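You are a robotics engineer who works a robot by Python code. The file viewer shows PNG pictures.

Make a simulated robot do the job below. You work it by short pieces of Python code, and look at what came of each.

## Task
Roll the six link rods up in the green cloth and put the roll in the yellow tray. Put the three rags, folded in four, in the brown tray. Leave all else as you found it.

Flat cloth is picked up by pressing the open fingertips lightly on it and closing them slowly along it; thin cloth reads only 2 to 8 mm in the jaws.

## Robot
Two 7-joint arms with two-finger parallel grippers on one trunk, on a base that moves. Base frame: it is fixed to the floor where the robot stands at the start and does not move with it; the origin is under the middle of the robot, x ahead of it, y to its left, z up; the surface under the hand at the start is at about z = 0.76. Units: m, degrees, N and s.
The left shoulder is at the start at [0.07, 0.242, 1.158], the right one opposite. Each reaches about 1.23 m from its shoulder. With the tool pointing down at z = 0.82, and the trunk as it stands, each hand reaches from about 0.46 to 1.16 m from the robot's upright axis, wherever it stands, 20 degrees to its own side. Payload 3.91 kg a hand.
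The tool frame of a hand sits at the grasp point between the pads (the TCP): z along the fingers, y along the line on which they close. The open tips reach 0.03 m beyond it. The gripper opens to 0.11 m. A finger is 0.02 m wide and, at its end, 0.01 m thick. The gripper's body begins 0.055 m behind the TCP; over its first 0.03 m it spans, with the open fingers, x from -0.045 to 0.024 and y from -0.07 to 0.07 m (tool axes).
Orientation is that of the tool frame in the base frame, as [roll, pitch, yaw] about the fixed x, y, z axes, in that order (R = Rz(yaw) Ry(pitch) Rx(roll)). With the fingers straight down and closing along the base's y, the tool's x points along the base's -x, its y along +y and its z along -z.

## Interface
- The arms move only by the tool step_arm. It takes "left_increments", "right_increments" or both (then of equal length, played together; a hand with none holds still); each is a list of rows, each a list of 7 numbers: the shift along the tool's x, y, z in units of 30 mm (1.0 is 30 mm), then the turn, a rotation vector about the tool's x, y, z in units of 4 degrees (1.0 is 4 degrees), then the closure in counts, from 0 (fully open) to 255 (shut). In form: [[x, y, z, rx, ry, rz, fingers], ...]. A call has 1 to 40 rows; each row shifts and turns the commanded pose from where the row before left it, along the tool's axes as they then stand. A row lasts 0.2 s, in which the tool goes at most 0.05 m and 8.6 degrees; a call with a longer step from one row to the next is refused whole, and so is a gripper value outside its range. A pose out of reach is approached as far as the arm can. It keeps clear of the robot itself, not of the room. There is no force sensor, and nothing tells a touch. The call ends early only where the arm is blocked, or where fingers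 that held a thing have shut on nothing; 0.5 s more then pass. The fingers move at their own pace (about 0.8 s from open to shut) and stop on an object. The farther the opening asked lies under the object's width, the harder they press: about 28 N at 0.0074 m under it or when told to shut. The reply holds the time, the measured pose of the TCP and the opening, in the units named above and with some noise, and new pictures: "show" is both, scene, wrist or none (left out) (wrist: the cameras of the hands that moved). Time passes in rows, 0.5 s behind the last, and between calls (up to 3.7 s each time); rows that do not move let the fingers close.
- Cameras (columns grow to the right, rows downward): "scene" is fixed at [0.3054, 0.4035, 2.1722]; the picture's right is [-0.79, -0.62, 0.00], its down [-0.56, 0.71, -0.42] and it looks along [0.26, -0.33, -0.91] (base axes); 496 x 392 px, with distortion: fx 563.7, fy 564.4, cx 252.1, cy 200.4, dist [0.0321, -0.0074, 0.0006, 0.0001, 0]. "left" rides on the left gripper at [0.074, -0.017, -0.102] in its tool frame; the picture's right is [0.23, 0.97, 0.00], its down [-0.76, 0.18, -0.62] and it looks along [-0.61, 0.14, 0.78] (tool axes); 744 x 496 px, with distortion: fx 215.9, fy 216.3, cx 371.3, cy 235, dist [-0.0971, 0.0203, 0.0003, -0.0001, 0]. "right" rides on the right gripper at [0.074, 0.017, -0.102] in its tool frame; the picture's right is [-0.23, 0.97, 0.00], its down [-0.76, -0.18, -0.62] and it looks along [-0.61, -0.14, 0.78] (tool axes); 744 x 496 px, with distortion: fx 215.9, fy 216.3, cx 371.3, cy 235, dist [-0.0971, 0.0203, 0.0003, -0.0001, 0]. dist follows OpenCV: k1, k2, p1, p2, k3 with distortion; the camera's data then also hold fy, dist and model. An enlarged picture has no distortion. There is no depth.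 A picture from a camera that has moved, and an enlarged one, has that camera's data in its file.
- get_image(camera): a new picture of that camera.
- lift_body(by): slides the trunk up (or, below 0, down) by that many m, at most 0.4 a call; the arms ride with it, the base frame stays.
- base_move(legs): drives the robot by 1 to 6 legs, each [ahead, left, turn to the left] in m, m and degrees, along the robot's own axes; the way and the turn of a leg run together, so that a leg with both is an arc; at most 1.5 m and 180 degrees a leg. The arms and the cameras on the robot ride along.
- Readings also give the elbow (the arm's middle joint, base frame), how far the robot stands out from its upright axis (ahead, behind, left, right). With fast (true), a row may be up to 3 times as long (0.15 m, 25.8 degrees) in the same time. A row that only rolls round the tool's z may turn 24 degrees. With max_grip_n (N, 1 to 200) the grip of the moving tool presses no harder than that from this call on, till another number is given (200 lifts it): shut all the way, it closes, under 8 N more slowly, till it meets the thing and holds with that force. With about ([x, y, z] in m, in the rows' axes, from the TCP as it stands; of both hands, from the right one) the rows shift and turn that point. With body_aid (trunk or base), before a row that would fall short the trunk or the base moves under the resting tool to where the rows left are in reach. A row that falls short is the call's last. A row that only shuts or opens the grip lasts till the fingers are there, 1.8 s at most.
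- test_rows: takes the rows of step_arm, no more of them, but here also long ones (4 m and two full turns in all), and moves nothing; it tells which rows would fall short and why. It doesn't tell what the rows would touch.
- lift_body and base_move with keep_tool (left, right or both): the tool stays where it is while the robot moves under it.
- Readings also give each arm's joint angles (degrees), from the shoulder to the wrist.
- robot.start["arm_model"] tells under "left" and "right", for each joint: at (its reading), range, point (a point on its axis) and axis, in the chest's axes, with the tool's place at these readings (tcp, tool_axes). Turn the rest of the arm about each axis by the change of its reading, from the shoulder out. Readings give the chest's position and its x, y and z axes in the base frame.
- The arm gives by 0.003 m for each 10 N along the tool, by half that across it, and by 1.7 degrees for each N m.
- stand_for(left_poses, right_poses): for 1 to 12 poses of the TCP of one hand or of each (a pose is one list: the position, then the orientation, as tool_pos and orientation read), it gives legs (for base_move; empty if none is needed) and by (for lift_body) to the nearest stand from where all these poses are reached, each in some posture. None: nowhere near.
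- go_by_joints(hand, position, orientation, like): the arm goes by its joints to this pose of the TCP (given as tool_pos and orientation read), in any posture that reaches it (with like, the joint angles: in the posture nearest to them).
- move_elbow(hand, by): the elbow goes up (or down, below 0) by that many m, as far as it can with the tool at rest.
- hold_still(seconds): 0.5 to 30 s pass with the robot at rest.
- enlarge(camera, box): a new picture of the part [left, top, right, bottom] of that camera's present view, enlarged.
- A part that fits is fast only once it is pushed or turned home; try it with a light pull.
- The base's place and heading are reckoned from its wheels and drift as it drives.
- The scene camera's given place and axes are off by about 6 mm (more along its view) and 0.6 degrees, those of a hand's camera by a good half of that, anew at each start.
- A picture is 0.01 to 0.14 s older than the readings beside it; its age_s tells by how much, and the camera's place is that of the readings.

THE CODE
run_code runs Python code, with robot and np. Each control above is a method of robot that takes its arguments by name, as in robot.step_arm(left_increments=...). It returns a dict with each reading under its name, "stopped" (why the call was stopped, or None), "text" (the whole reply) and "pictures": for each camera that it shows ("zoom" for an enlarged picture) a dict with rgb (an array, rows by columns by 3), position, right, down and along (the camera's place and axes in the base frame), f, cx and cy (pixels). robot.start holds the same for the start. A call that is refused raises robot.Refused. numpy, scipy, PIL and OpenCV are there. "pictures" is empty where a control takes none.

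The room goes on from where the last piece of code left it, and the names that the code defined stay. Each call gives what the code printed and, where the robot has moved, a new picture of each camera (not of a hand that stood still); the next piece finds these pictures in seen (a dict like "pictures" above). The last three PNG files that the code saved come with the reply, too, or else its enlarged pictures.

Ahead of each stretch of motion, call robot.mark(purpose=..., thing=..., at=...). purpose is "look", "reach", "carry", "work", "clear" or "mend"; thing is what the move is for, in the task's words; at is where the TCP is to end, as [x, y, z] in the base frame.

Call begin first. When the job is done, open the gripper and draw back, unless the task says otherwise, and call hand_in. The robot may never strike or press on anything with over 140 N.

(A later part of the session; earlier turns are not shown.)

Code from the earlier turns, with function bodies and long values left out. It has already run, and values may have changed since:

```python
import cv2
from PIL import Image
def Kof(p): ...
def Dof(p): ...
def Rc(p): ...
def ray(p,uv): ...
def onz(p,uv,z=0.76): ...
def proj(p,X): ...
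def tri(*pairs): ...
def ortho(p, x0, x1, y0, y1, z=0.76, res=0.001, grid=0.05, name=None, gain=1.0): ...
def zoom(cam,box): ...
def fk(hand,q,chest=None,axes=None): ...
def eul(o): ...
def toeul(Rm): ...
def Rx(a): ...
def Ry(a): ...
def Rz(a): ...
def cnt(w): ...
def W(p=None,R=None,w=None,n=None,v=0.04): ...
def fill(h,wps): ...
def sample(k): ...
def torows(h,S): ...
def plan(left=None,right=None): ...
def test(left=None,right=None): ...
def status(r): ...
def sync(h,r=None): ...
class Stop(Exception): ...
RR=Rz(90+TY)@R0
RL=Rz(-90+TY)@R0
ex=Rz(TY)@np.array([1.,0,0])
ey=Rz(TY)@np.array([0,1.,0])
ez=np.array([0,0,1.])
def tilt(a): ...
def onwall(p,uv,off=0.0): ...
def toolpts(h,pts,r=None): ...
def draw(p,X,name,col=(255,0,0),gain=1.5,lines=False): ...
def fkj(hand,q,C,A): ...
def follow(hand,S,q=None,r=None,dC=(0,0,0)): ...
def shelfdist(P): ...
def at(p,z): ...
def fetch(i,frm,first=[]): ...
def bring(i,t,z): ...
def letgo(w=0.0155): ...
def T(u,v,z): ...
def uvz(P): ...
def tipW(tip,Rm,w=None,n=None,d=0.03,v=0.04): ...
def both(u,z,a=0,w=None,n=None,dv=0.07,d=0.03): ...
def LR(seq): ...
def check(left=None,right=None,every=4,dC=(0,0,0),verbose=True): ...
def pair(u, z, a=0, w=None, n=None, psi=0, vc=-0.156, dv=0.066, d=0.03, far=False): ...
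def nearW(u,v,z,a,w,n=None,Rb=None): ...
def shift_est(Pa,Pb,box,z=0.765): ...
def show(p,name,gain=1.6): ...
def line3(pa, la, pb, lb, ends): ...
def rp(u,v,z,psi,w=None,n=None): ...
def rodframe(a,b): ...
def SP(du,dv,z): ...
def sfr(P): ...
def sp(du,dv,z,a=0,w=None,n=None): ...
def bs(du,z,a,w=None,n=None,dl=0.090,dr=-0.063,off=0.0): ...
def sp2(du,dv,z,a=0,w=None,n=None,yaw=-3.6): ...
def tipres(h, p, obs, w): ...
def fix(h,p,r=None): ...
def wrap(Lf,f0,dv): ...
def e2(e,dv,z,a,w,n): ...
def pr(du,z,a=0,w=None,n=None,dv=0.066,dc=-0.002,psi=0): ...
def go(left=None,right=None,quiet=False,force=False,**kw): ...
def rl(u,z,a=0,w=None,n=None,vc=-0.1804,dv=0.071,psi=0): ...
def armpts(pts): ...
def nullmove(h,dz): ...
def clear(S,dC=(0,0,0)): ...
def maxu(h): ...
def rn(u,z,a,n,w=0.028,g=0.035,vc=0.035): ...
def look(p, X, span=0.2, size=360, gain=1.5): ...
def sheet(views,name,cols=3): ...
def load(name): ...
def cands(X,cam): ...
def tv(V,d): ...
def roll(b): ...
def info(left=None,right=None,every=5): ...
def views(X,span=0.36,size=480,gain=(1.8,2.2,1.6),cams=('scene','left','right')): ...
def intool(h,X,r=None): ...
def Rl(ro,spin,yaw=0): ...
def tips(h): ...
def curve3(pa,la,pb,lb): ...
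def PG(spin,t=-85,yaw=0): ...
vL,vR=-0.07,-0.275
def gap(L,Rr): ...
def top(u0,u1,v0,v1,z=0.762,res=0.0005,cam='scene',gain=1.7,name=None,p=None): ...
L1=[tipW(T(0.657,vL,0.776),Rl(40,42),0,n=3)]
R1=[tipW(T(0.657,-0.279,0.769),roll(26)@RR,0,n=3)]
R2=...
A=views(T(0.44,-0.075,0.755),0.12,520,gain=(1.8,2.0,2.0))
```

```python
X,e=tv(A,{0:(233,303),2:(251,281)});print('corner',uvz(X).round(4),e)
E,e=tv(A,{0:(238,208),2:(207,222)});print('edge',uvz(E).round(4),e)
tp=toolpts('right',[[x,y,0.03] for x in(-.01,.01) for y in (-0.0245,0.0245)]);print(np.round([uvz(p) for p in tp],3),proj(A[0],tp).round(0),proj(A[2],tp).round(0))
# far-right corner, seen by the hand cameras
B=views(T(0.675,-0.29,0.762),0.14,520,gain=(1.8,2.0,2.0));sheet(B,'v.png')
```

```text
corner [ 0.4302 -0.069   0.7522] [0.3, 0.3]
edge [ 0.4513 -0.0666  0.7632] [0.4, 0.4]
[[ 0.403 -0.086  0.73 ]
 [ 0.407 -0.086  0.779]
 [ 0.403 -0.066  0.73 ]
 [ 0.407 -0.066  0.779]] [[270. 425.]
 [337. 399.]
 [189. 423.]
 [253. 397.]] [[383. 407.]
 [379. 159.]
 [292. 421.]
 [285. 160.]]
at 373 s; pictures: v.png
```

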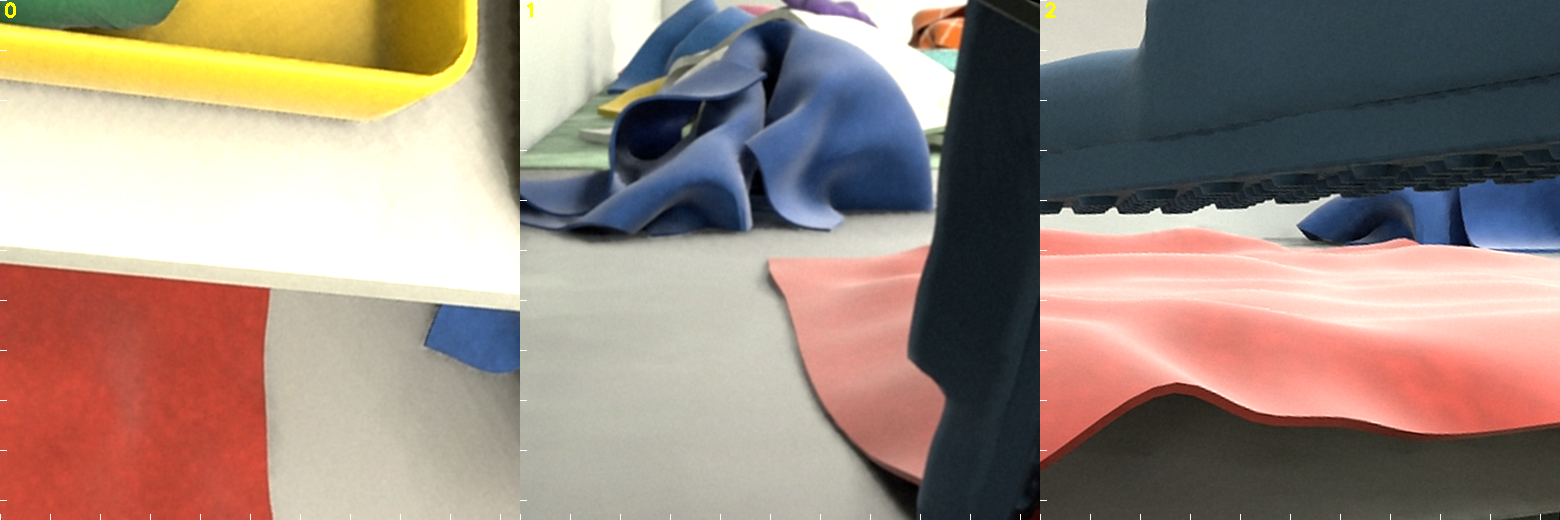

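```python
Rp=PG(-180,-86)
g=T(0.4475,-0.079,0.7595)
robot.mark(purpose='reach',thing='red rag, near-left corner',at=(g-0.03*Rp[:,2]).tolist())
go(right=[tipW(T(0.4475,-0.079,0.757),Rp,0.04,n=4),tipW(g+ez*0.002,Rp,0.0,n=4),tipW(g+ez*0.002,Rp,0.0,n=2)],max_grip_n=25)
def LF(t,r,s): return tilt(t)@roll(r)@RL@Rz(s)
def foldpath(N0,N1,F0,F1,RN,RF,h=0.098,nrows=24,k=8):
    ss=np.linspace(0,1,k+1)[1:];hz=np.interp(ss,[0,.125,.25,.375,.5,.625,.75,.875,1],[0,.30,.60,.86,1,.95,.76,.46,0]);fv=np.interp(ss,[0,.125,.25,.375,.5,.625,.75,.875,1],[0,.10,.23,.37,.5,.64,.78,.91,1])
    Nn=[tipW(N0+(N1-N0)*f+ez*h*z,RN(s),0,n=nrows//k) for s,z,f in zip(ss,hz,fv)]
    Ff=[tipW(F0+(F1-F0)*f+ez*(h-0.012)*z,RF(s),0,n=nrows//k) for s,z,f in zip(ss,hz,fv)]
    return Nn,Ff
RN=lambda s:PG(-180+150*s,-86+8*np.sin(np.pi*s)+4*s)
RF=lambda s:LF(np.interp(s,[0,.4,.6,1],[0,-33,-36,-24]),np.interp(s,[0,.5,1],[-40,-26,4]),np.interp(s,[0,.5,1],[42,62,78]))
Nn,Ff=foldpath(g+ez*0.002,T(0.450,-0.300,0.778),T(0.657,vL,0.776),T(0.661,-0.280,0.773),RN,RF)
print(gap(Ff,Nn));info(left=Ff,right=Nn,every=4);test(left=Ff,right=Nn)
A=views(T(0.44,-0.075,0.755),0.12,520,gain=(1.8,2.0,2.0));sheet(A,'v.png')
```

```text
clearance (shelf,wall,table,ik) {'right': [0.255, 0.408, 9.0, 0.0]}
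left [0.6585, -0.0121, 0.798] err mm [-0.3  1.9 -1. ] deg 0.4 w 0.0019 elbow [0.34, 0.453, 1.149] q [46.5, 27.0, -82.0, 75.2, 89.0, -39.8, -97.4]
right [0.4215, -0.0547, 0.7632] err mm [ 0.2  0.9 -0.4] deg 0.1 w 0.0019 elbow [0.282, -0.45, 1.095] q [40.4, 25.8, -119.7, 92.4, -53.4, -94.5, -144.1]
t 375.9 stopped None chest [-0.0849, 0.0001, 1.4876]
[0.21, 0.21, 0.21, 0.21, 0.21, 0.21, 0.21, 0.21, 0.21, 0.211, 0.211, 0.211, 0.211, 0.211, 0.211, 0.211, 0.211, 0.212, 0.212, 0.212, 0.212, 0.212, 0.212, 0.212]
left rows 24 clear [0.036, 0.033, 0.048, 0.0]
   0 [ 0.656 -0.058  0.808] el [0.37 0.43 1.15] wr [0.65 0.06 0.96] q [ 47.  27. -83.  76.  85. -38. -96.] e 0.000
   4 [ 0.65  -0.092  0.842] el [0.38 0.43 1.17] wr [0.6  0.01 0.99] q [ 50.  27. -87.  84.  55. -34. -80.] e 0.000
   8 [ 0.645 -0.133  0.871] el [0.38 0.41 1.15] wr [ 0.56 -0.04  1.01] q [ 47.  24. -85.  89.  27. -40. -71.] e 0.000
   12 [ 0.643 -0.173  0.882] el [0.39 0.36 1.15] wr [ 0.54 -0.1   1.03] q [ 49.  20. -87.  88.  19. -49. -71.] e 0.000
   16 [ 0.644 -0.217  0.87 ] el [0.41 0.29 1.15] wr [ 0.54 -0.17  1.03] q [ 51.  12. -89.  82.  20. -60. -73.] e 0.000
   20 [ 0.647 -0.259  0.839] el [0.42 0.21 1.16] wr [ 0.56 -0.25  1.01] q [ 52.   3. -92.  71.  26. -67. -79.] e 0.000
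   23 [ 0.649 -0.282  0.8  ] el [0.41 0.14 1.16] wr [ 0.57 -0.3   0.97] q [ 52.  -4. -93.  58.  31. -70. -85.] e 0.000
right rows 24 clear [0.265, 0.397, 9.0, 0.0]
   0 [ 0.418 -0.086  0.775] el [ 0.26 -0.48  1.1 ] wr [ 0.23 -0.09  0.79] q [  40.   27. -118.   94.  -53.  -93. -139.] e 0.000
   4 [ 0.418 -0.12   0.819] el [ 0.23 -0.54  1.12] wr [ 0.23 -0.12  0.85] q [  40.   35. -114.  104.  -51.  -88. -119.] e 0.000
   8 [ 0.419 -0.161  0.859] el [ 0.2  -0.59  1.15] wr [ 0.23 -0.16  0.9 ] q [  40.   42. -109.  111.  -50.  -83.  -98.] e 0.000
   12 [ 0.42  -0.2    0.875] el [ 0.17 -0.63  1.17] wr [ 0.24 -0.2   0.92] q [  37.   47. -105.  114.  -51.  -78.  -74.] e 0.000
   16 [ 0.42  -0.241  0.863] el [ 0.14 -0.65  1.18] wr [ 0.23 -0.24  0.91] q [  34.   51. -101.  112.  -55.  -74.  -47.] e 0.000
   20 [ 0.42  -0.28   0.827] el [ 0.11 -0.66  1.17] wr [ 0.23 -0.28  0.86] q [ 29.  52. -98. 106. -61. -71. -16.] e 0.000
   23 [ 0.42  -0.3    0.782] el [ 0.1  -0.64  1.15] wr [ 0.23 -0.3   0.81] q [ 26.  50. -96.  99. -67. -71.   9.] e 0.000
24 rows: every row is in reach
at 376 s; pictures: scene, right, v.png
```

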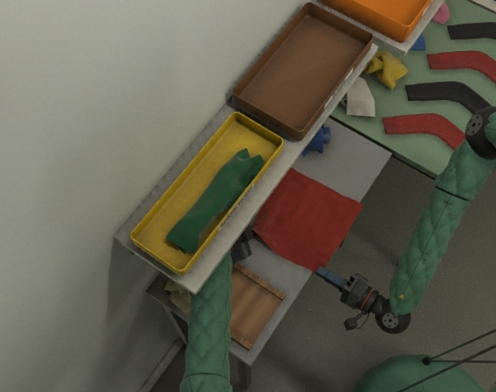

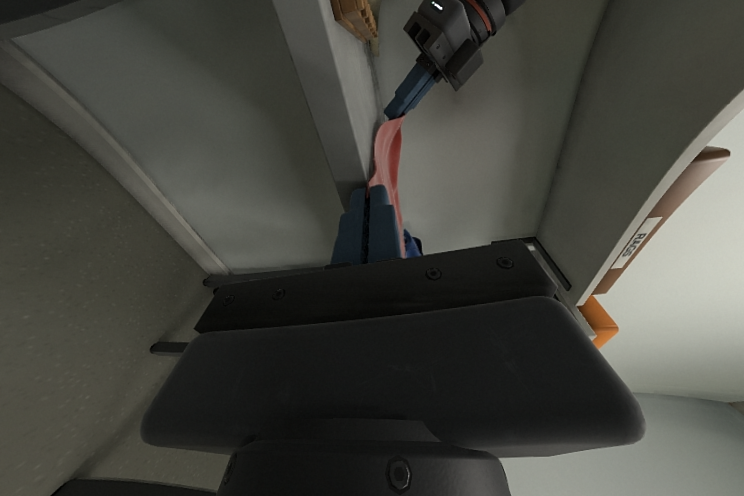

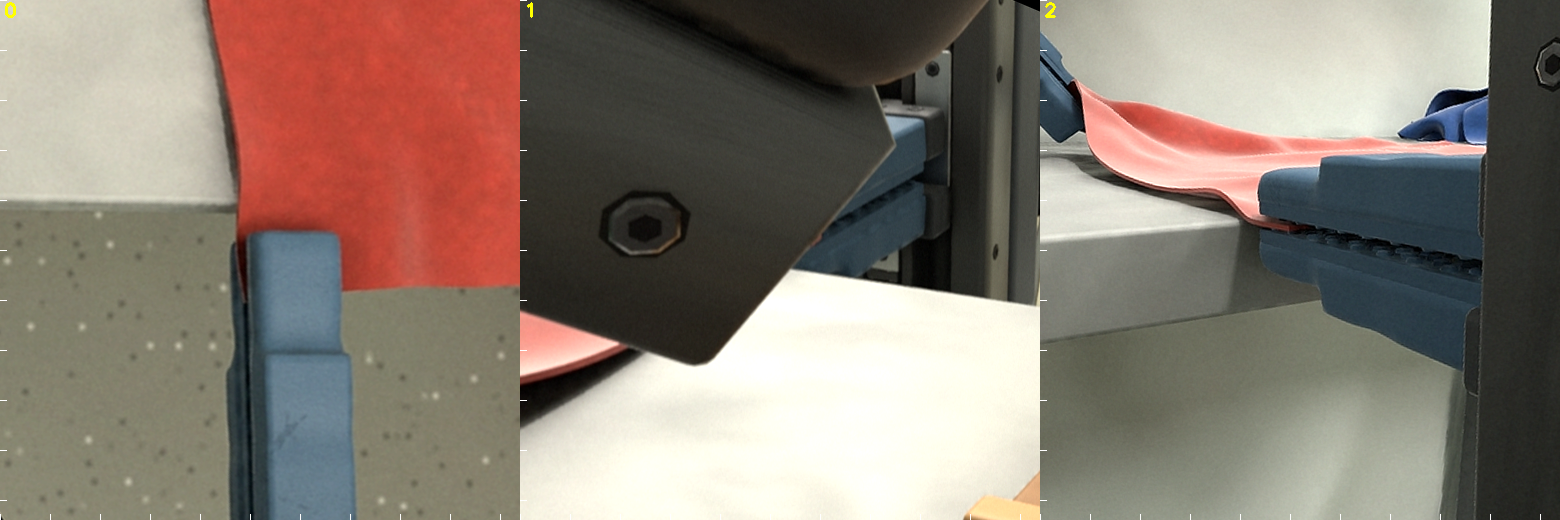

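```python
robot.mark(purpose='work',thing='red rag, first fold',at=Nn[-1]['p'].tolist())
go(left=Ff,right=Nn)
top(0.38,0.70,-0.40,-0.08,name='t.png');
A=views(T(0.45,-0.30,0.765),0.14,520,gain=(1.8,2.0,2.0));B=views(T(0.66,-0.28,0.765),0.14,520,gain=(1.8,2.0,2.0));sheet(A+B,'v.png')
```

```text
clearance (shelf,wall,table,ik) {'left': [0.036, 0.033, 0.048, 0.0], 'right': [0.265, 0.397, 9.0, 0.0]}
left [0.6632, -0.2449, 0.7995] err mm [-0.4  0.5 -0.8] deg 0.1 w 0.0019 elbow [0.395, 0.173, 1.154] q [51.7, -3.3, -92.9, 60.4, 29.8, -70.7, -84.9]
right [0.4362, -0.2765, 0.7809] err mm [-0.2 -0.4 -1.3] deg 0.3 w 0.0019 elbow [0.133, -0.635, 1.15] q [26.1, 50.2, -96.0, 99.4, -67.2, -71.7, 8.1]
t 381.7 stopped None chest [-0.0855, -0.0065, 1.4878]
at 382 s; pictures: scene, right, left, t.png, v.png
```

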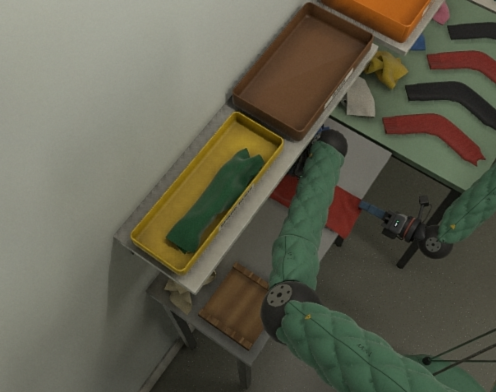

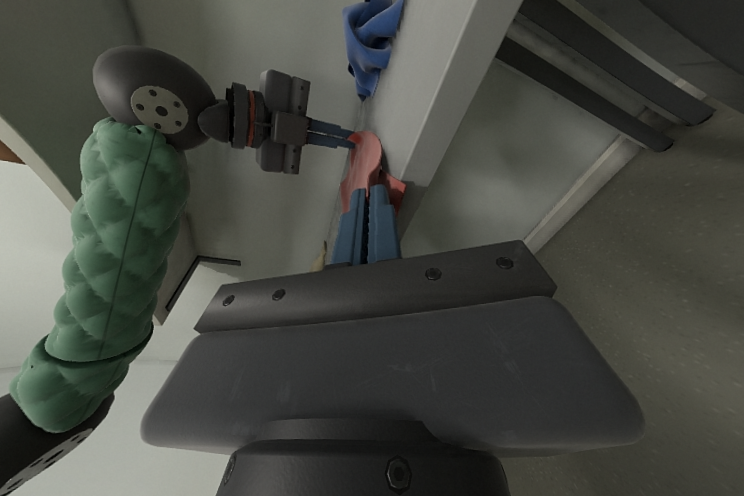

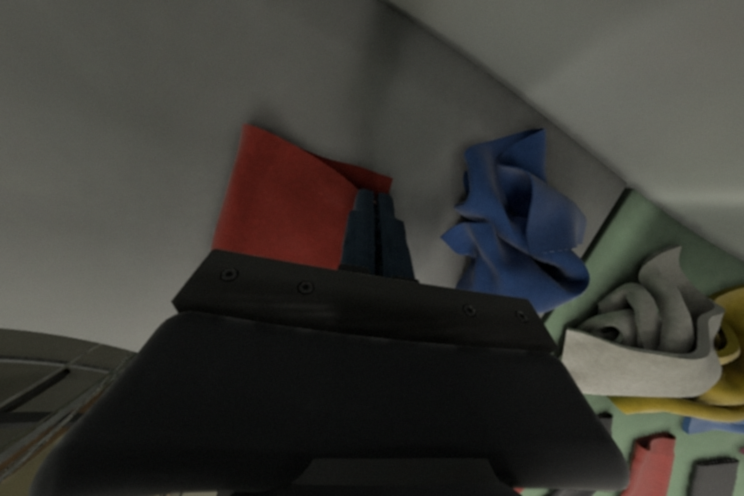

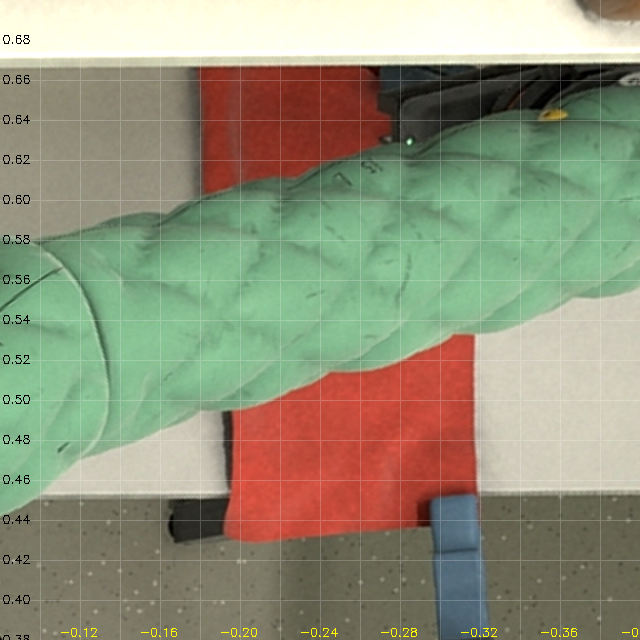

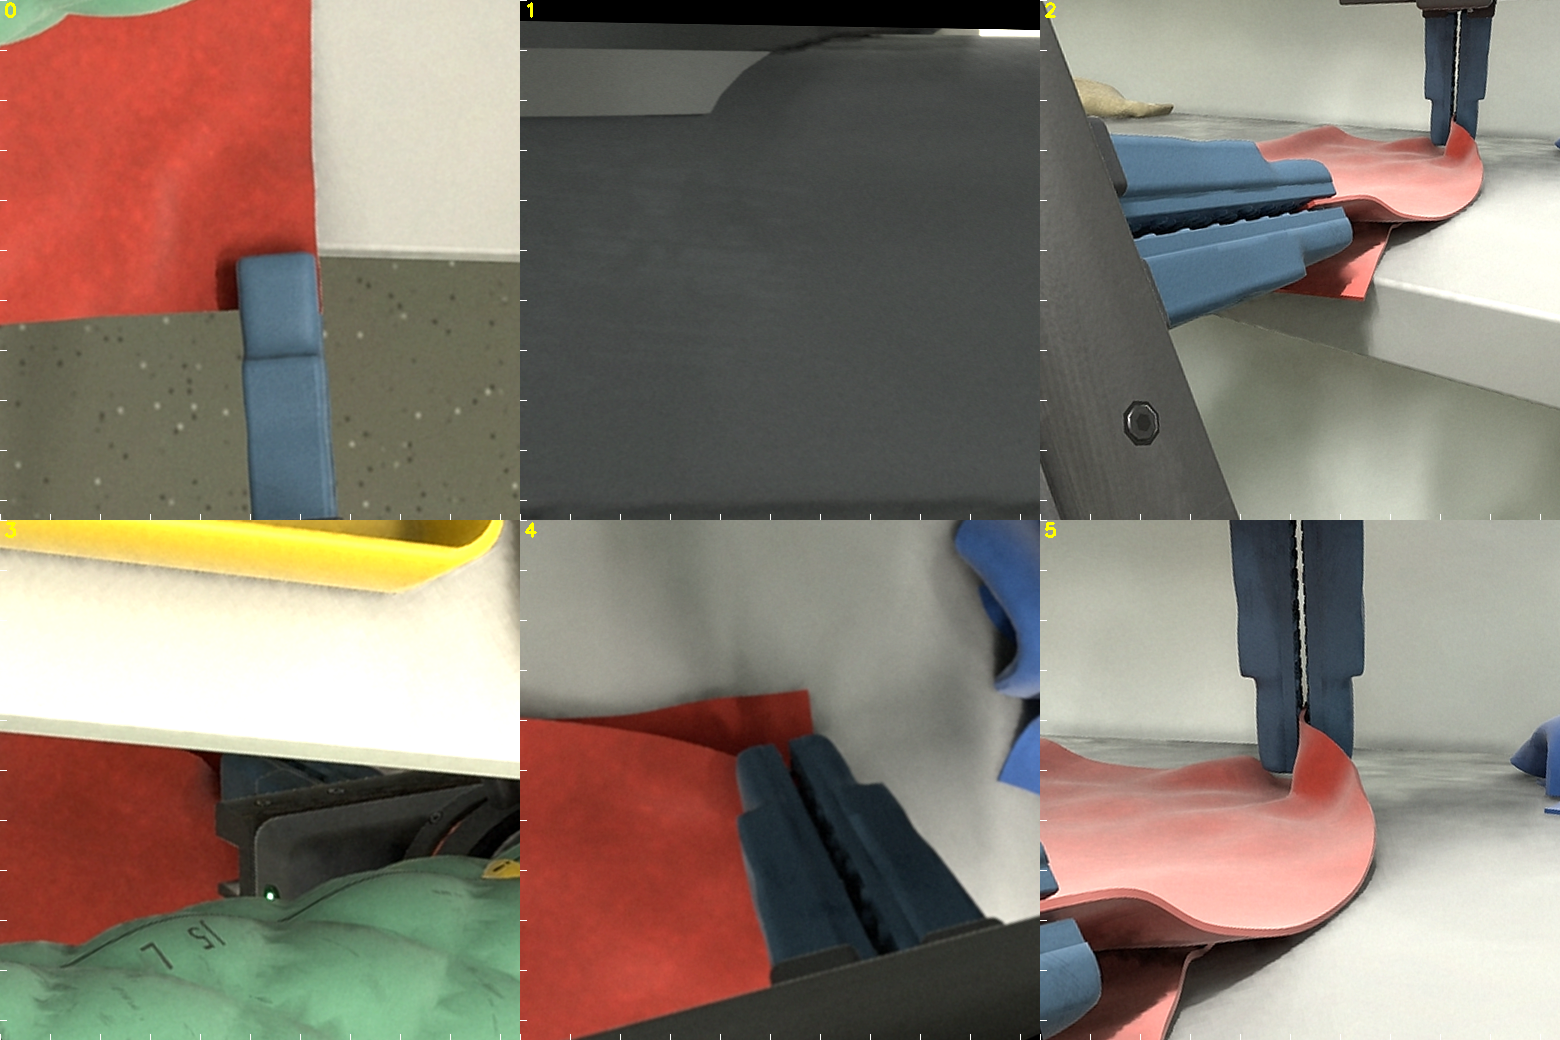

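```python
print('far bottom',uvz(np.ravel(onz(B[1],(288,170),0.762))).round(4),'tips',uvz(tips('left')).round(4))
print('near bottom',[uvz(np.ravel(onz(A[2],(325,297),z))).round(4) for z in (0.756,0.758,0.760)],'edge',uvz(np.ravel(onz(A[2],(335,272),0.761))).round(4),'tips',uvz(tips('right')).round(4))
top(0.56,0.72,-0.36,-0.14,cam='left',gain=2.2,name='t.png');
```

```text
far bottom [ 0.6844 -0.2882  0.762 ] tips [ 0.6606 -0.2794  0.7721]
near bottom [array([ 0.4549, -0.3172,  0.756 ]), array([ 0.4505, -0.319 ,  0.758 ]), array([ 0.4462, -0.3209,  0.76  ])] edge [ 0.4614 -0.3172  0.761 ] tips [ 0.4498 -0.3005  0.7768]
at 382 s; pictures: t.png
```

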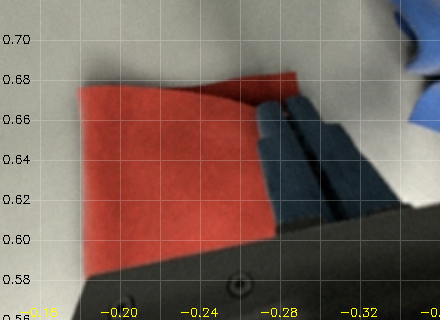

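```python
def RLh(t,b=20): return tilt(t)@roll(-b)@RL
def RRh(t,b=12): return tilt(t)@roll(b)@RR
Lr=[tipW(T(0.663,-0.273,0.770),RF(1),0,n=2),tipW(T(0.663,-0.273,0.771),RF(1),0.022,n=2),tipW(T(0.645,-0.272,0.815),LF(-30,2,72),0.03,n=3)]
Rr=[tipW(T(0.449,-0.301,0.776),RN(1),0,n=2),tipW(T(0.447,-0.303,0.782),RN(1),0.016,n=2),tipW(T(0.41,-0.306,0.78),PG(-20,-84,4),0.03,n=3)]
Lp=[tipW(T(0.52,-0.24,0.855),LF(-52,-8,42),0.04,n=6),tipW(T(0.41,-0.21,0.815),LF(-76,-17,12),0.05,n=6),tipW(T(0.402,-0.203,0.757),RLh(-86),0.05,n=4)]
Rq=[tipW(T(0.40,-0.31,0.768),PG(-8,-85,9),0.04,n=6),tipW(T(0.40,-0.308,0.76),RRh(-86),0.05,n=6),tipW(T(0.402,-0.308,0.757),RRh(-86),0.05,n=4)]
f2=[(0.448,0.761,-86,3),(0.425,0.80,-72,3),(0.372,0.85,-52,4),(0.43,0.872,-20,5),(0.505,0.835,8,5),(0.538,0.775,18,4)]
Lf=[tipW(T(u,-0.205,z),RLh(t),0,n=n) for u,z,t,n in f2];Rf=[tipW(T(u,-0.302,z),RRh(t),0,n=n) for u,z,t,n in f2]
info(left=Lr+Lp+Lf,right=Rr+Rq+Rf,every=4);test(left=Lr+Lp,right=Rr+Rq);test(left=Lr+Lp+Lf,right=Rr+Rq+Rf)
```

```text
left rows 47 clear [0.05, 0.075, 0.062, 0.0]
   0 [ 0.65  -0.277  0.798] el [0.4  0.14 1.15] wr [ 0.57 -0.29  0.97] q [ 52.  -3. -93.  59.  30. -70. -86.] e 0.000
   4 [ 0.648 -0.275  0.808] el [0.41 0.16 1.15] wr [ 0.56 -0.29  0.98] q [ 52.  -2. -93.  62.  28. -70. -82.] e 0.000
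   8 [ 0.596 -0.265  0.857] el [0.4  0.22 1.13] wr [ 0.48 -0.26  1.01] q [ 49.   5. -92.  80.  13. -74. -61.] e 0.000
   12 [ 0.497 -0.236  0.873] el [0.34 0.28 1.08] wr [ 0.35 -0.21  0.99] q [ 41.  11. -93.  95. -13. -79. -35.] e 0.000
   16 [ 0.406 -0.21   0.845] el [0.27 0.33 1.03] wr [ 0.24 -0.16  0.92] q [ 31.  15. -97.  98. -40. -76. -11.] e 0.000
   20 [ 0.376 -0.196  0.785] el [0.23 0.32 1.01] wr [ 0.2  -0.13  0.81] q [  26.   15. -100.   88.  -61.  -74.   15.] e 0.000
   24 [ 0.408 -0.194  0.761] el [0.23 0.31 1.01] wr [ 0.23 -0.13  0.77] q [  27.   13. -100.   81.  -67.  -73.   26.] e 0.000
   28 [ 0.398 -0.195  0.809] el [0.24 0.35 1.02] wr [ 0.23 -0.13  0.86] q [ 28.  17. -96.  94. -51. -69.  16.] e 0.000
   32 [ 0.35  -0.195  0.867] el [0.24 0.37 1.03] wr [ 0.21 -0.13  0.98] q [ 27.  19. -92. 109. -27. -73.   5.] e 0.000
   36 [ 0.403 -0.195  0.897] el [0.29 0.37 1.06] wr [ 0.32 -0.13  1.06] q [ 33.  20. -83. 110.  10. -72.  -3.] e 0.000
   40 [ 0.477 -0.195  0.883] el [0.33 0.35 1.08] wr [ 0.47 -0.13  1.06] q [ 38.  18. -76.  98.  43. -70. -14.] e 0.000
   44 [ 0.531 -0.195  0.837] el [0.34 0.31 1.09] wr [ 0.57 -0.13  1.01] q [ 40.  14. -73.  81.  63. -72. -26.] e 0.000
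   46 [ 0.547 -0.195  0.802] el [0.34 0.28 1.08] wr [ 0.6  -0.13  0.97] q [ 40.  11. -72.  73.  68. -72. -32.] e 0.000
right rows 47 clear [0.022, 0.123, 0.068, 0.0]
   0 [ 0.42 -0.3   0.78] el [ 0.1  -0.65  1.14] wr [ 0.23 -0.3   0.81] q [ 26.  50. -96.  99. -67. -71.   8.] e 0.000
   4 [ 0.408 -0.305  0.786] el [ 0.09 -0.65  1.15] wr [ 0.22 -0.31  0.81] q [ 26.  51. -96. 100. -69. -71.  12.] e 0.000
   8 [ 0.375 -0.311  0.779] el [ 0.08 -0.66  1.16] wr [ 0.19 -0.33  0.8 ] q [ 24.  53. -98. 100. -76. -70.  26.] e 0.000
   12 [ 0.37  -0.315  0.771] el [ 0.08 -0.66  1.16] wr [ 0.18 -0.34  0.79] q [ 24.  53. -98.  98. -79. -69.  37.] e 0.000
   16 [ 0.371 -0.314  0.764] el [ 0.08 -0.66  1.16] wr [ 0.18 -0.35  0.78] q [ 24.  53. -99.  96. -82. -68.  45.] e 0.000
   20 [ 0.371 -0.314  0.76 ] el [ 0.08 -0.66  1.15] wr [ 0.19 -0.35  0.77] q [ 24.  52. -99.  95. -83. -68.  49.] e 0.000
   24 [ 0.407 -0.31   0.761] el [ 0.1  -0.65  1.15] wr [ 0.22 -0.35  0.77] q [ 26.  51. -98.  94. -82. -66.  49.] e 0.000
   28 [ 0.397 -0.308  0.809] el [ 0.09 -0.69  1.2 ] wr [ 0.22 -0.35  0.87] q [ 29.  58. -98. 107. -65. -55.  39.] e 0.000
   32 [ 0.349 -0.308  0.868] el [ 0.07 -0.73  1.27] wr [ 0.2  -0.35  0.98] q [  35.   66. -100.  122.  -36.  -48.   21.] e 0.000
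   36 [ 0.402 -0.308  0.898] el [ 0.14 -0.74  1.33] wr [ 0.32 -0.35  1.06] q [  55.   65. -107.  123.   18.  -43.   -6.] e 0.000
   40 [ 0.476 -0.308  0.884] el [ 0.24 -0.69  1.35] wr [ 0.47 -0.35  1.07] q [  69.   56. -113.  109.   65.  -46.  -32.] e 0.000
   44 [ 0.531 -0.308  0.838] el [ 0.3  -0.64  1.32] wr [ 0.57 -0.35  1.02] q [  68.   46. -112.   92.   92.  -54.  -50.] e 0.000
   46 [ 0.547 -0.308  0.803] el [ 0.32 -0.61  1.3 ] wr [ 0.6  -0.35  0.98] q [  66.   42. -112.   84.   98.  -57.  -55.] e 0.000
23 rows: every row is in reach
47 rows: every row is in reach
at 382 s; pictures: scene
```

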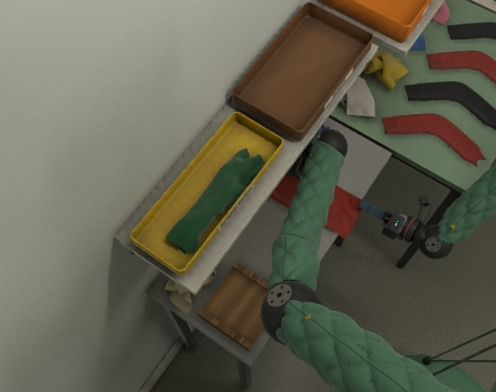

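```python
robot.mark(purpose='clear',thing='red rag, first fold',at=Lr[-1]['p'].tolist())
go(left=Lr,right=Rr,quiet=True)
robot.mark(purpose='reach',thing='red rag, short end of the strip',at=Lp[-1]['p'].tolist())
go(left=Lp,right=Rq)
top(0.38,0.70,-0.40,-0.08,name='t.png');
A=views(T(0.445,-0.255,0.76),0.17,520,gain=(1.8,2.0,2.0));sheet(A,'v.png')
```

```text
clearance (shelf,wall,table,ik) {'left': [0.091, 0.141, 0.097, 0.0], 'right': [0.366, 0.445, 9.0, 0.0]}
left [0.3828, -0.1712, 0.7594] err mm [-1.3  0.4  0.4] deg 0.2 w 0.0508 elbow [0.203, 0.331, 1.005] q [26.3, 13.3, -102.4, 83.2, -67.2, -75.7, 24.8]
right [0.3894, -0.293, 0.7582] err mm [-0.3 -0.1 -0.8] deg 0.3 w 0.0496 elbow [0.112, -0.649, 1.158] q [24.0, 52.4, -98.6, 95.4, -83.5, -67.7, 49.5]
t 387.3 stopped None chest [-0.0892, -0.0052, 1.4876]
at 387 s; pictures: scene, right, left, t.png, v.png
```

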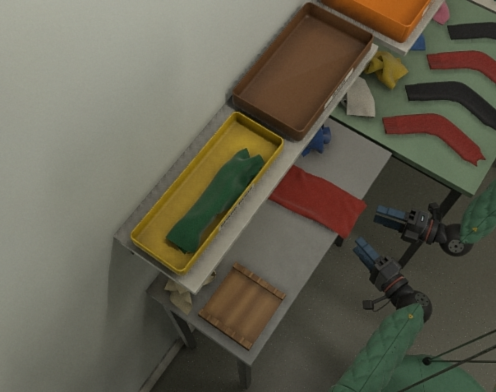

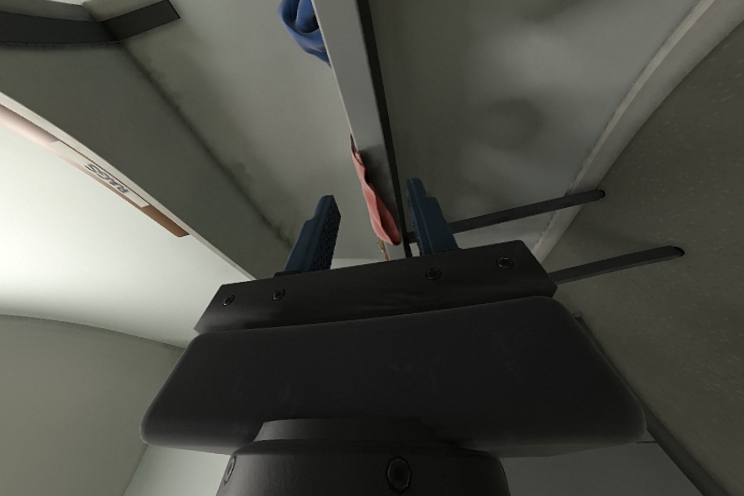

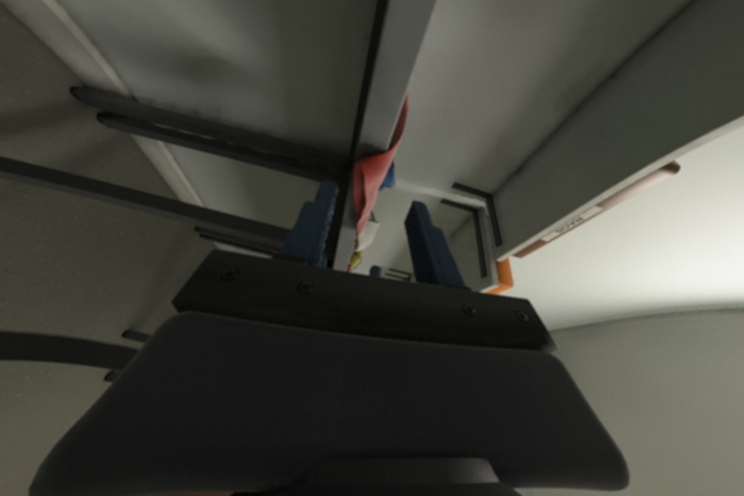

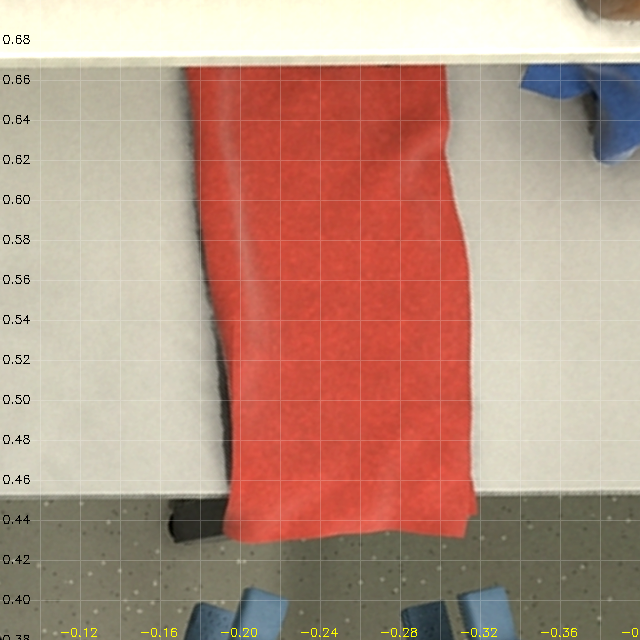

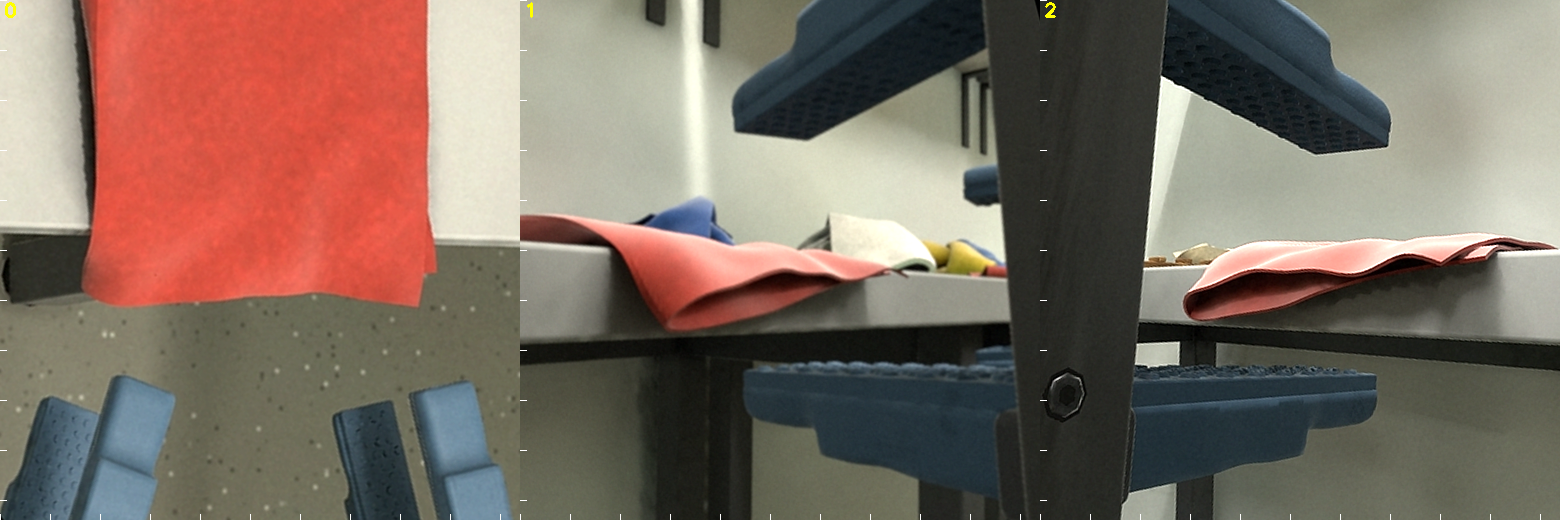

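```python
B=views(T(0.445,-0.30,0.76),0.07,520,gain=(1.8,2.0,2.0));sheet(B,'v.png')
for nm,d in dict(botR={0:(436,272),1:(388,275),2:(447,258)},topR={0:(418,306),1:(366,270),2:(398,263)},left={0:(100,296),1:(152,328),2:(150,315)}).items():
    X,e=tv(A,d);print(nm,uvz(X).round(4),e)
```

```text
botR [ 0.4407 -0.3236  0.7568] [3.6, 3.4, 1.2]
topR [ 0.4354 -0.3122  0.7576] [4.0, 3.9, 1.3]
left [ 0.4361 -0.2053  0.7407] [3.2, 2.8, 1.8]
at 387 s; pictures: v.png
```

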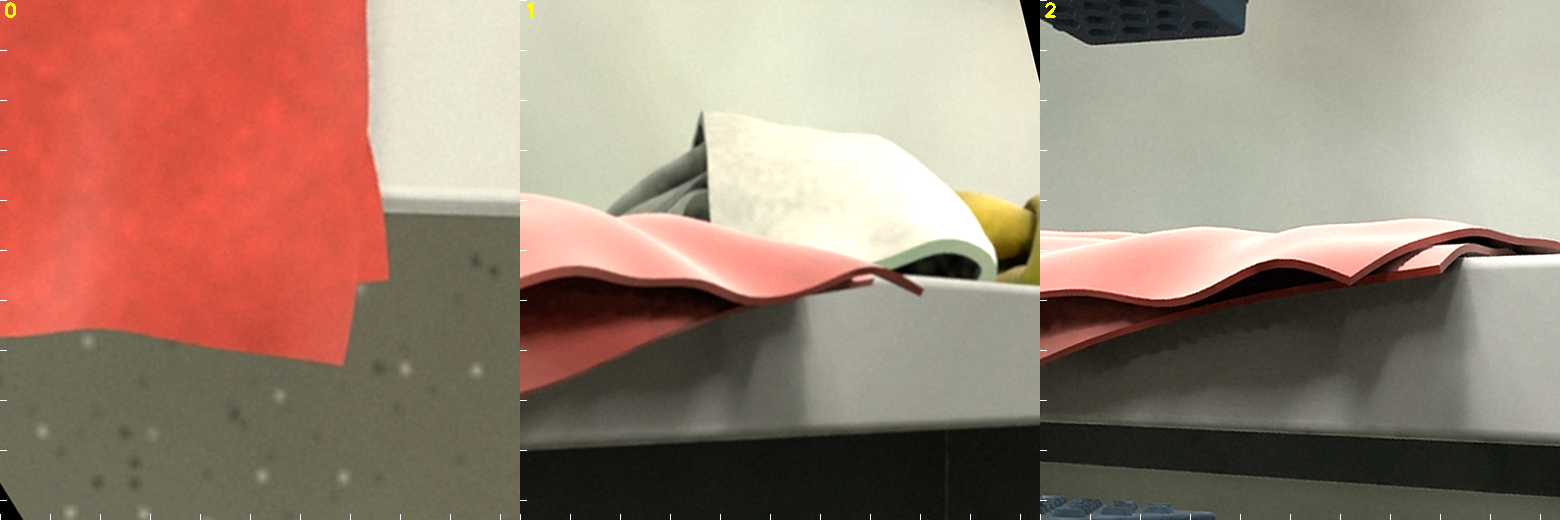

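```python
for nm,d in dict(botR={0:(388,280),1:(353,283),2:(400,271)},topR={0:(344,365),1:(402,293),2:(312,282)},edge={0:(384,212),2:(422,258)}).items():
    X,e=tv(B,d);print(nm,uvz(X).round(4),e)
Rl_,Rr_=RLh(-88,18),RRh(-88,6)
gl=T(0.4465,-0.209,0.7605);gr=T(0.4497,-0.297,0.7615)
Lg=[tipW(gl-ez*0.005,Rl_,0.046,n=4),tipW(gl,Rl_,0.0,n=4),tipW(gl,Rl_,0.0,n=2)]
Rg_=[tipW(gr-ez*0.002-ex*0.0005,Rr_,0.03,n=4),tipW(gr,Rr_,0.0,n=4),tipW(gr,Rr_,0.0,n=2)]
r=test(left=Lg,right=Rg_)
```

```text
botR [ 0.4434 -0.3214  0.7575] [0.8, 0.1, 0.8]
topR [ 0.4319 -0.3155  0.7557] [0.8, 0.0, 0.8]
edge [ 0.4525 -0.3197  0.7596] [0.8, 0.8]
10 rows: every row is in reach
at 387 s; pictures: scene
```

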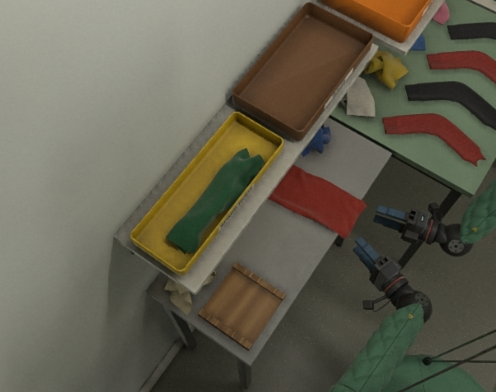

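```python
gr=T(0.4503,-0.298,0.7615)
Rg_=[tipW(gr-ez*0.002-ex*0.0003,Rr_,0.03,n=4),tipW(gr,Rr_,0.0,n=4),tipW(gr,Rr_,0.0,n=2)]
robot.mark(purpose='reach',thing='red rag, short end of the strip',at=Lg[-1]['p'].tolist())
go(left=Lg,right=Rg_,max_grip_n=25)
A=views(T(0.445,-0.305,0.76),0.07,520,gain=(1.8,2.0,2.0));B=views(T(0.445,-0.205,0.76),0.07,520,gain=(1.8,2.0,2.0));sheet(A+B,'v.png')
```

```text
clearance (shelf,wall,table,ik) {'left': [0.307, 0.4, 9.0, 0.0], 'right': [0.358, 0.405, 9.0, 0.0]}
left [0.4279, -0.1753, 0.7618] err mm [-0.6  0.8  0.3] deg 0.4 w 0.0026 elbow [0.216, 0.316, 1.009] q [27.5, 11.7, -100.3, 79.5, -67.2, -74.9, 25.5]
right [0.4368, -0.2768, 0.7625] err mm [ 0.2  0.4 -0. ] deg 0.2 w 0.0027 elbow [0.129, -0.626, 1.139] q [24.8, 48.8, -95.6, 93.3, -78.3, -70.2, 45.6]
t 390.4 stopped None chest [-0.0889, -0.0045, 1.4881]
at 390 s; pictures: scene, right, left, v.png
```

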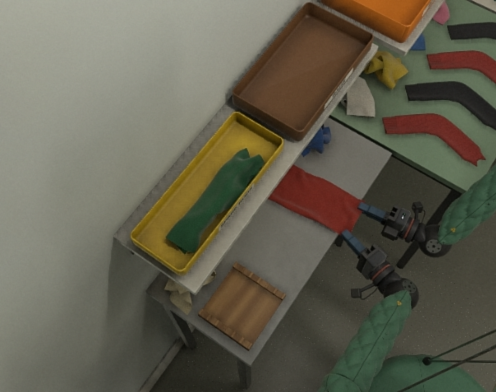

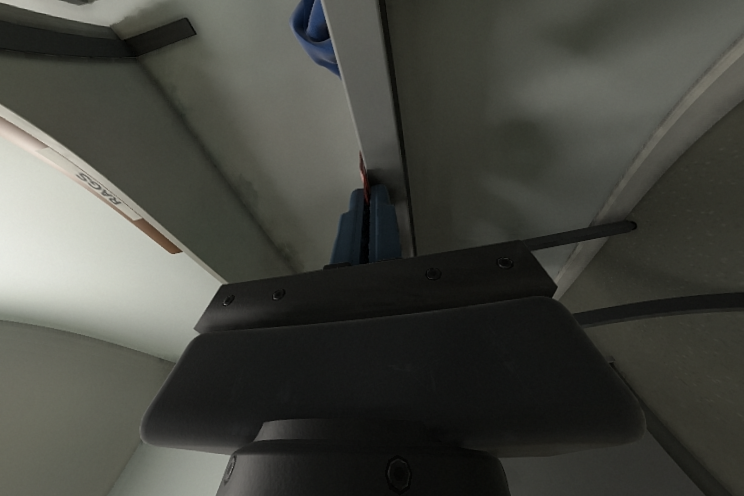

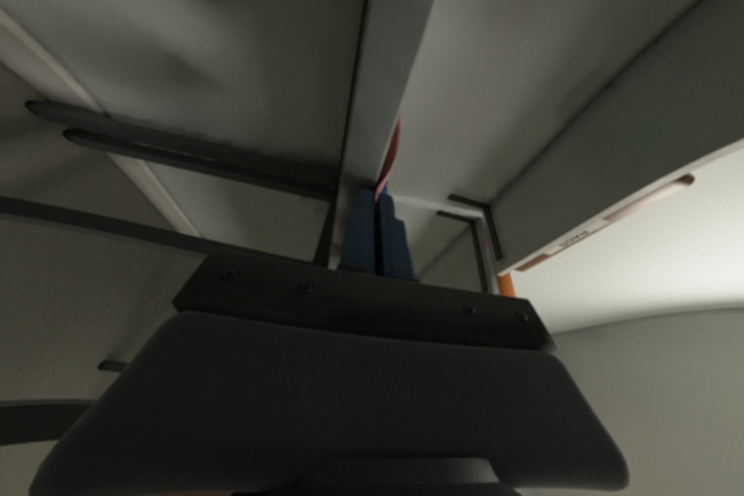

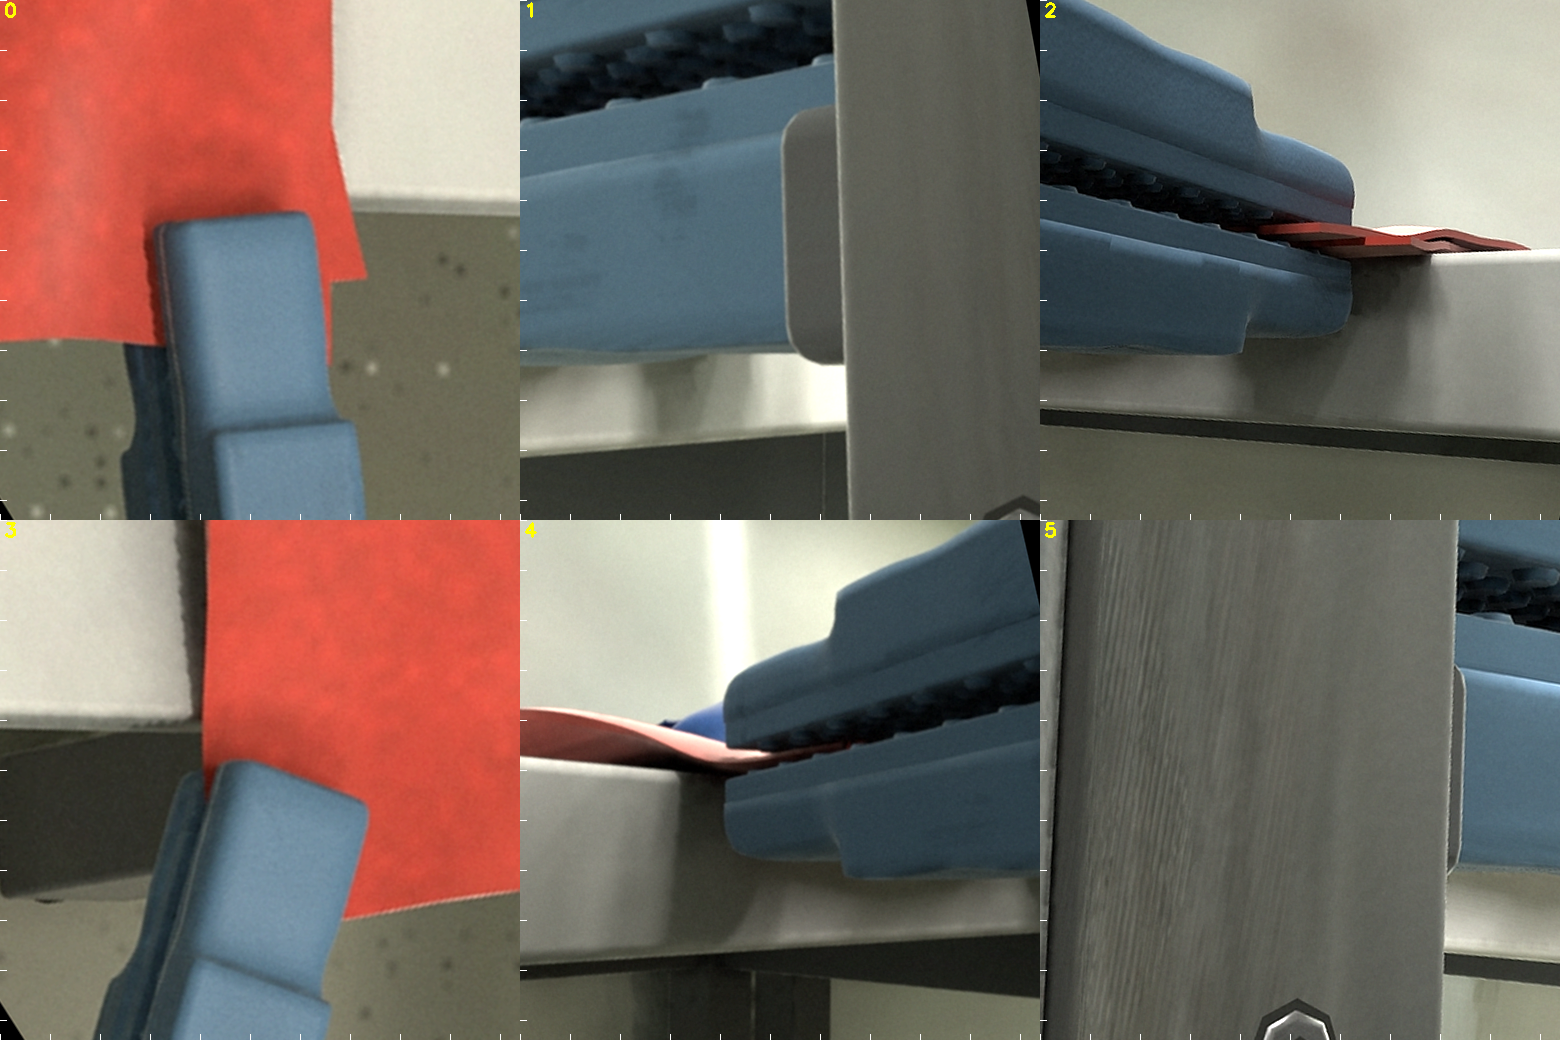

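```python
f2=[(0.432,0.79,-77,-0.001,3),(0.374,0.85,-54,0.010,6)]
Lf=[tipW(T(u-0.002,-0.209+dv,z),RLh(t,18),0,n=n) for u,z,t,dv,n in f2];Rf=[tipW(T(u+0.002,-0.298+dv,z),RRh(t,8),0,n=n) for u,z,t,dv,n in f2]
r=test(left=Lf,right=Rf)
robot.mark(purpose='work',thing='red rag, second fold',at=Lf[-1]['p'].tolist())
go(left=Lf,right=Rf)
top(0.34,0.66,-0.40,-0.08,name='t.png');
A=views(T(0.46,-0.245,0.79),0.26,520,gain=(1.8,2.0,2.0));sheet(A,'v.png')
```

```text
9 rows: every row is in reach
clearance (shelf,wall,table,ik) {'left': [0.285, 0.4, 9.0, 0.0], 'right': [0.284, 0.404, 9.0, 0.0]}
left [0.3586, -0.1695, 0.8675] err mm [-0.4  0.5  0.7] deg 0.2 w 0.0026 elbow [0.207, 0.3821, 1.02] q [26.6, 18.9, -92.4, 108.9, -29.4, -75.8, 4.1]
right [0.3673, -0.2713, 0.8672] err mm [-0.4  0.8 -0.3] deg 0.3 w 0.0026 elbow [0.111, -0.711, 1.253] q [31.7, 63.5, -97.6, 122.8, -36.4, -55.0, 19.0]
t 392.7 stopped None chest [-0.0897, -0.0044, 1.4876]
at 393 s; pictures: scene, right, left, t.png, v.png
```

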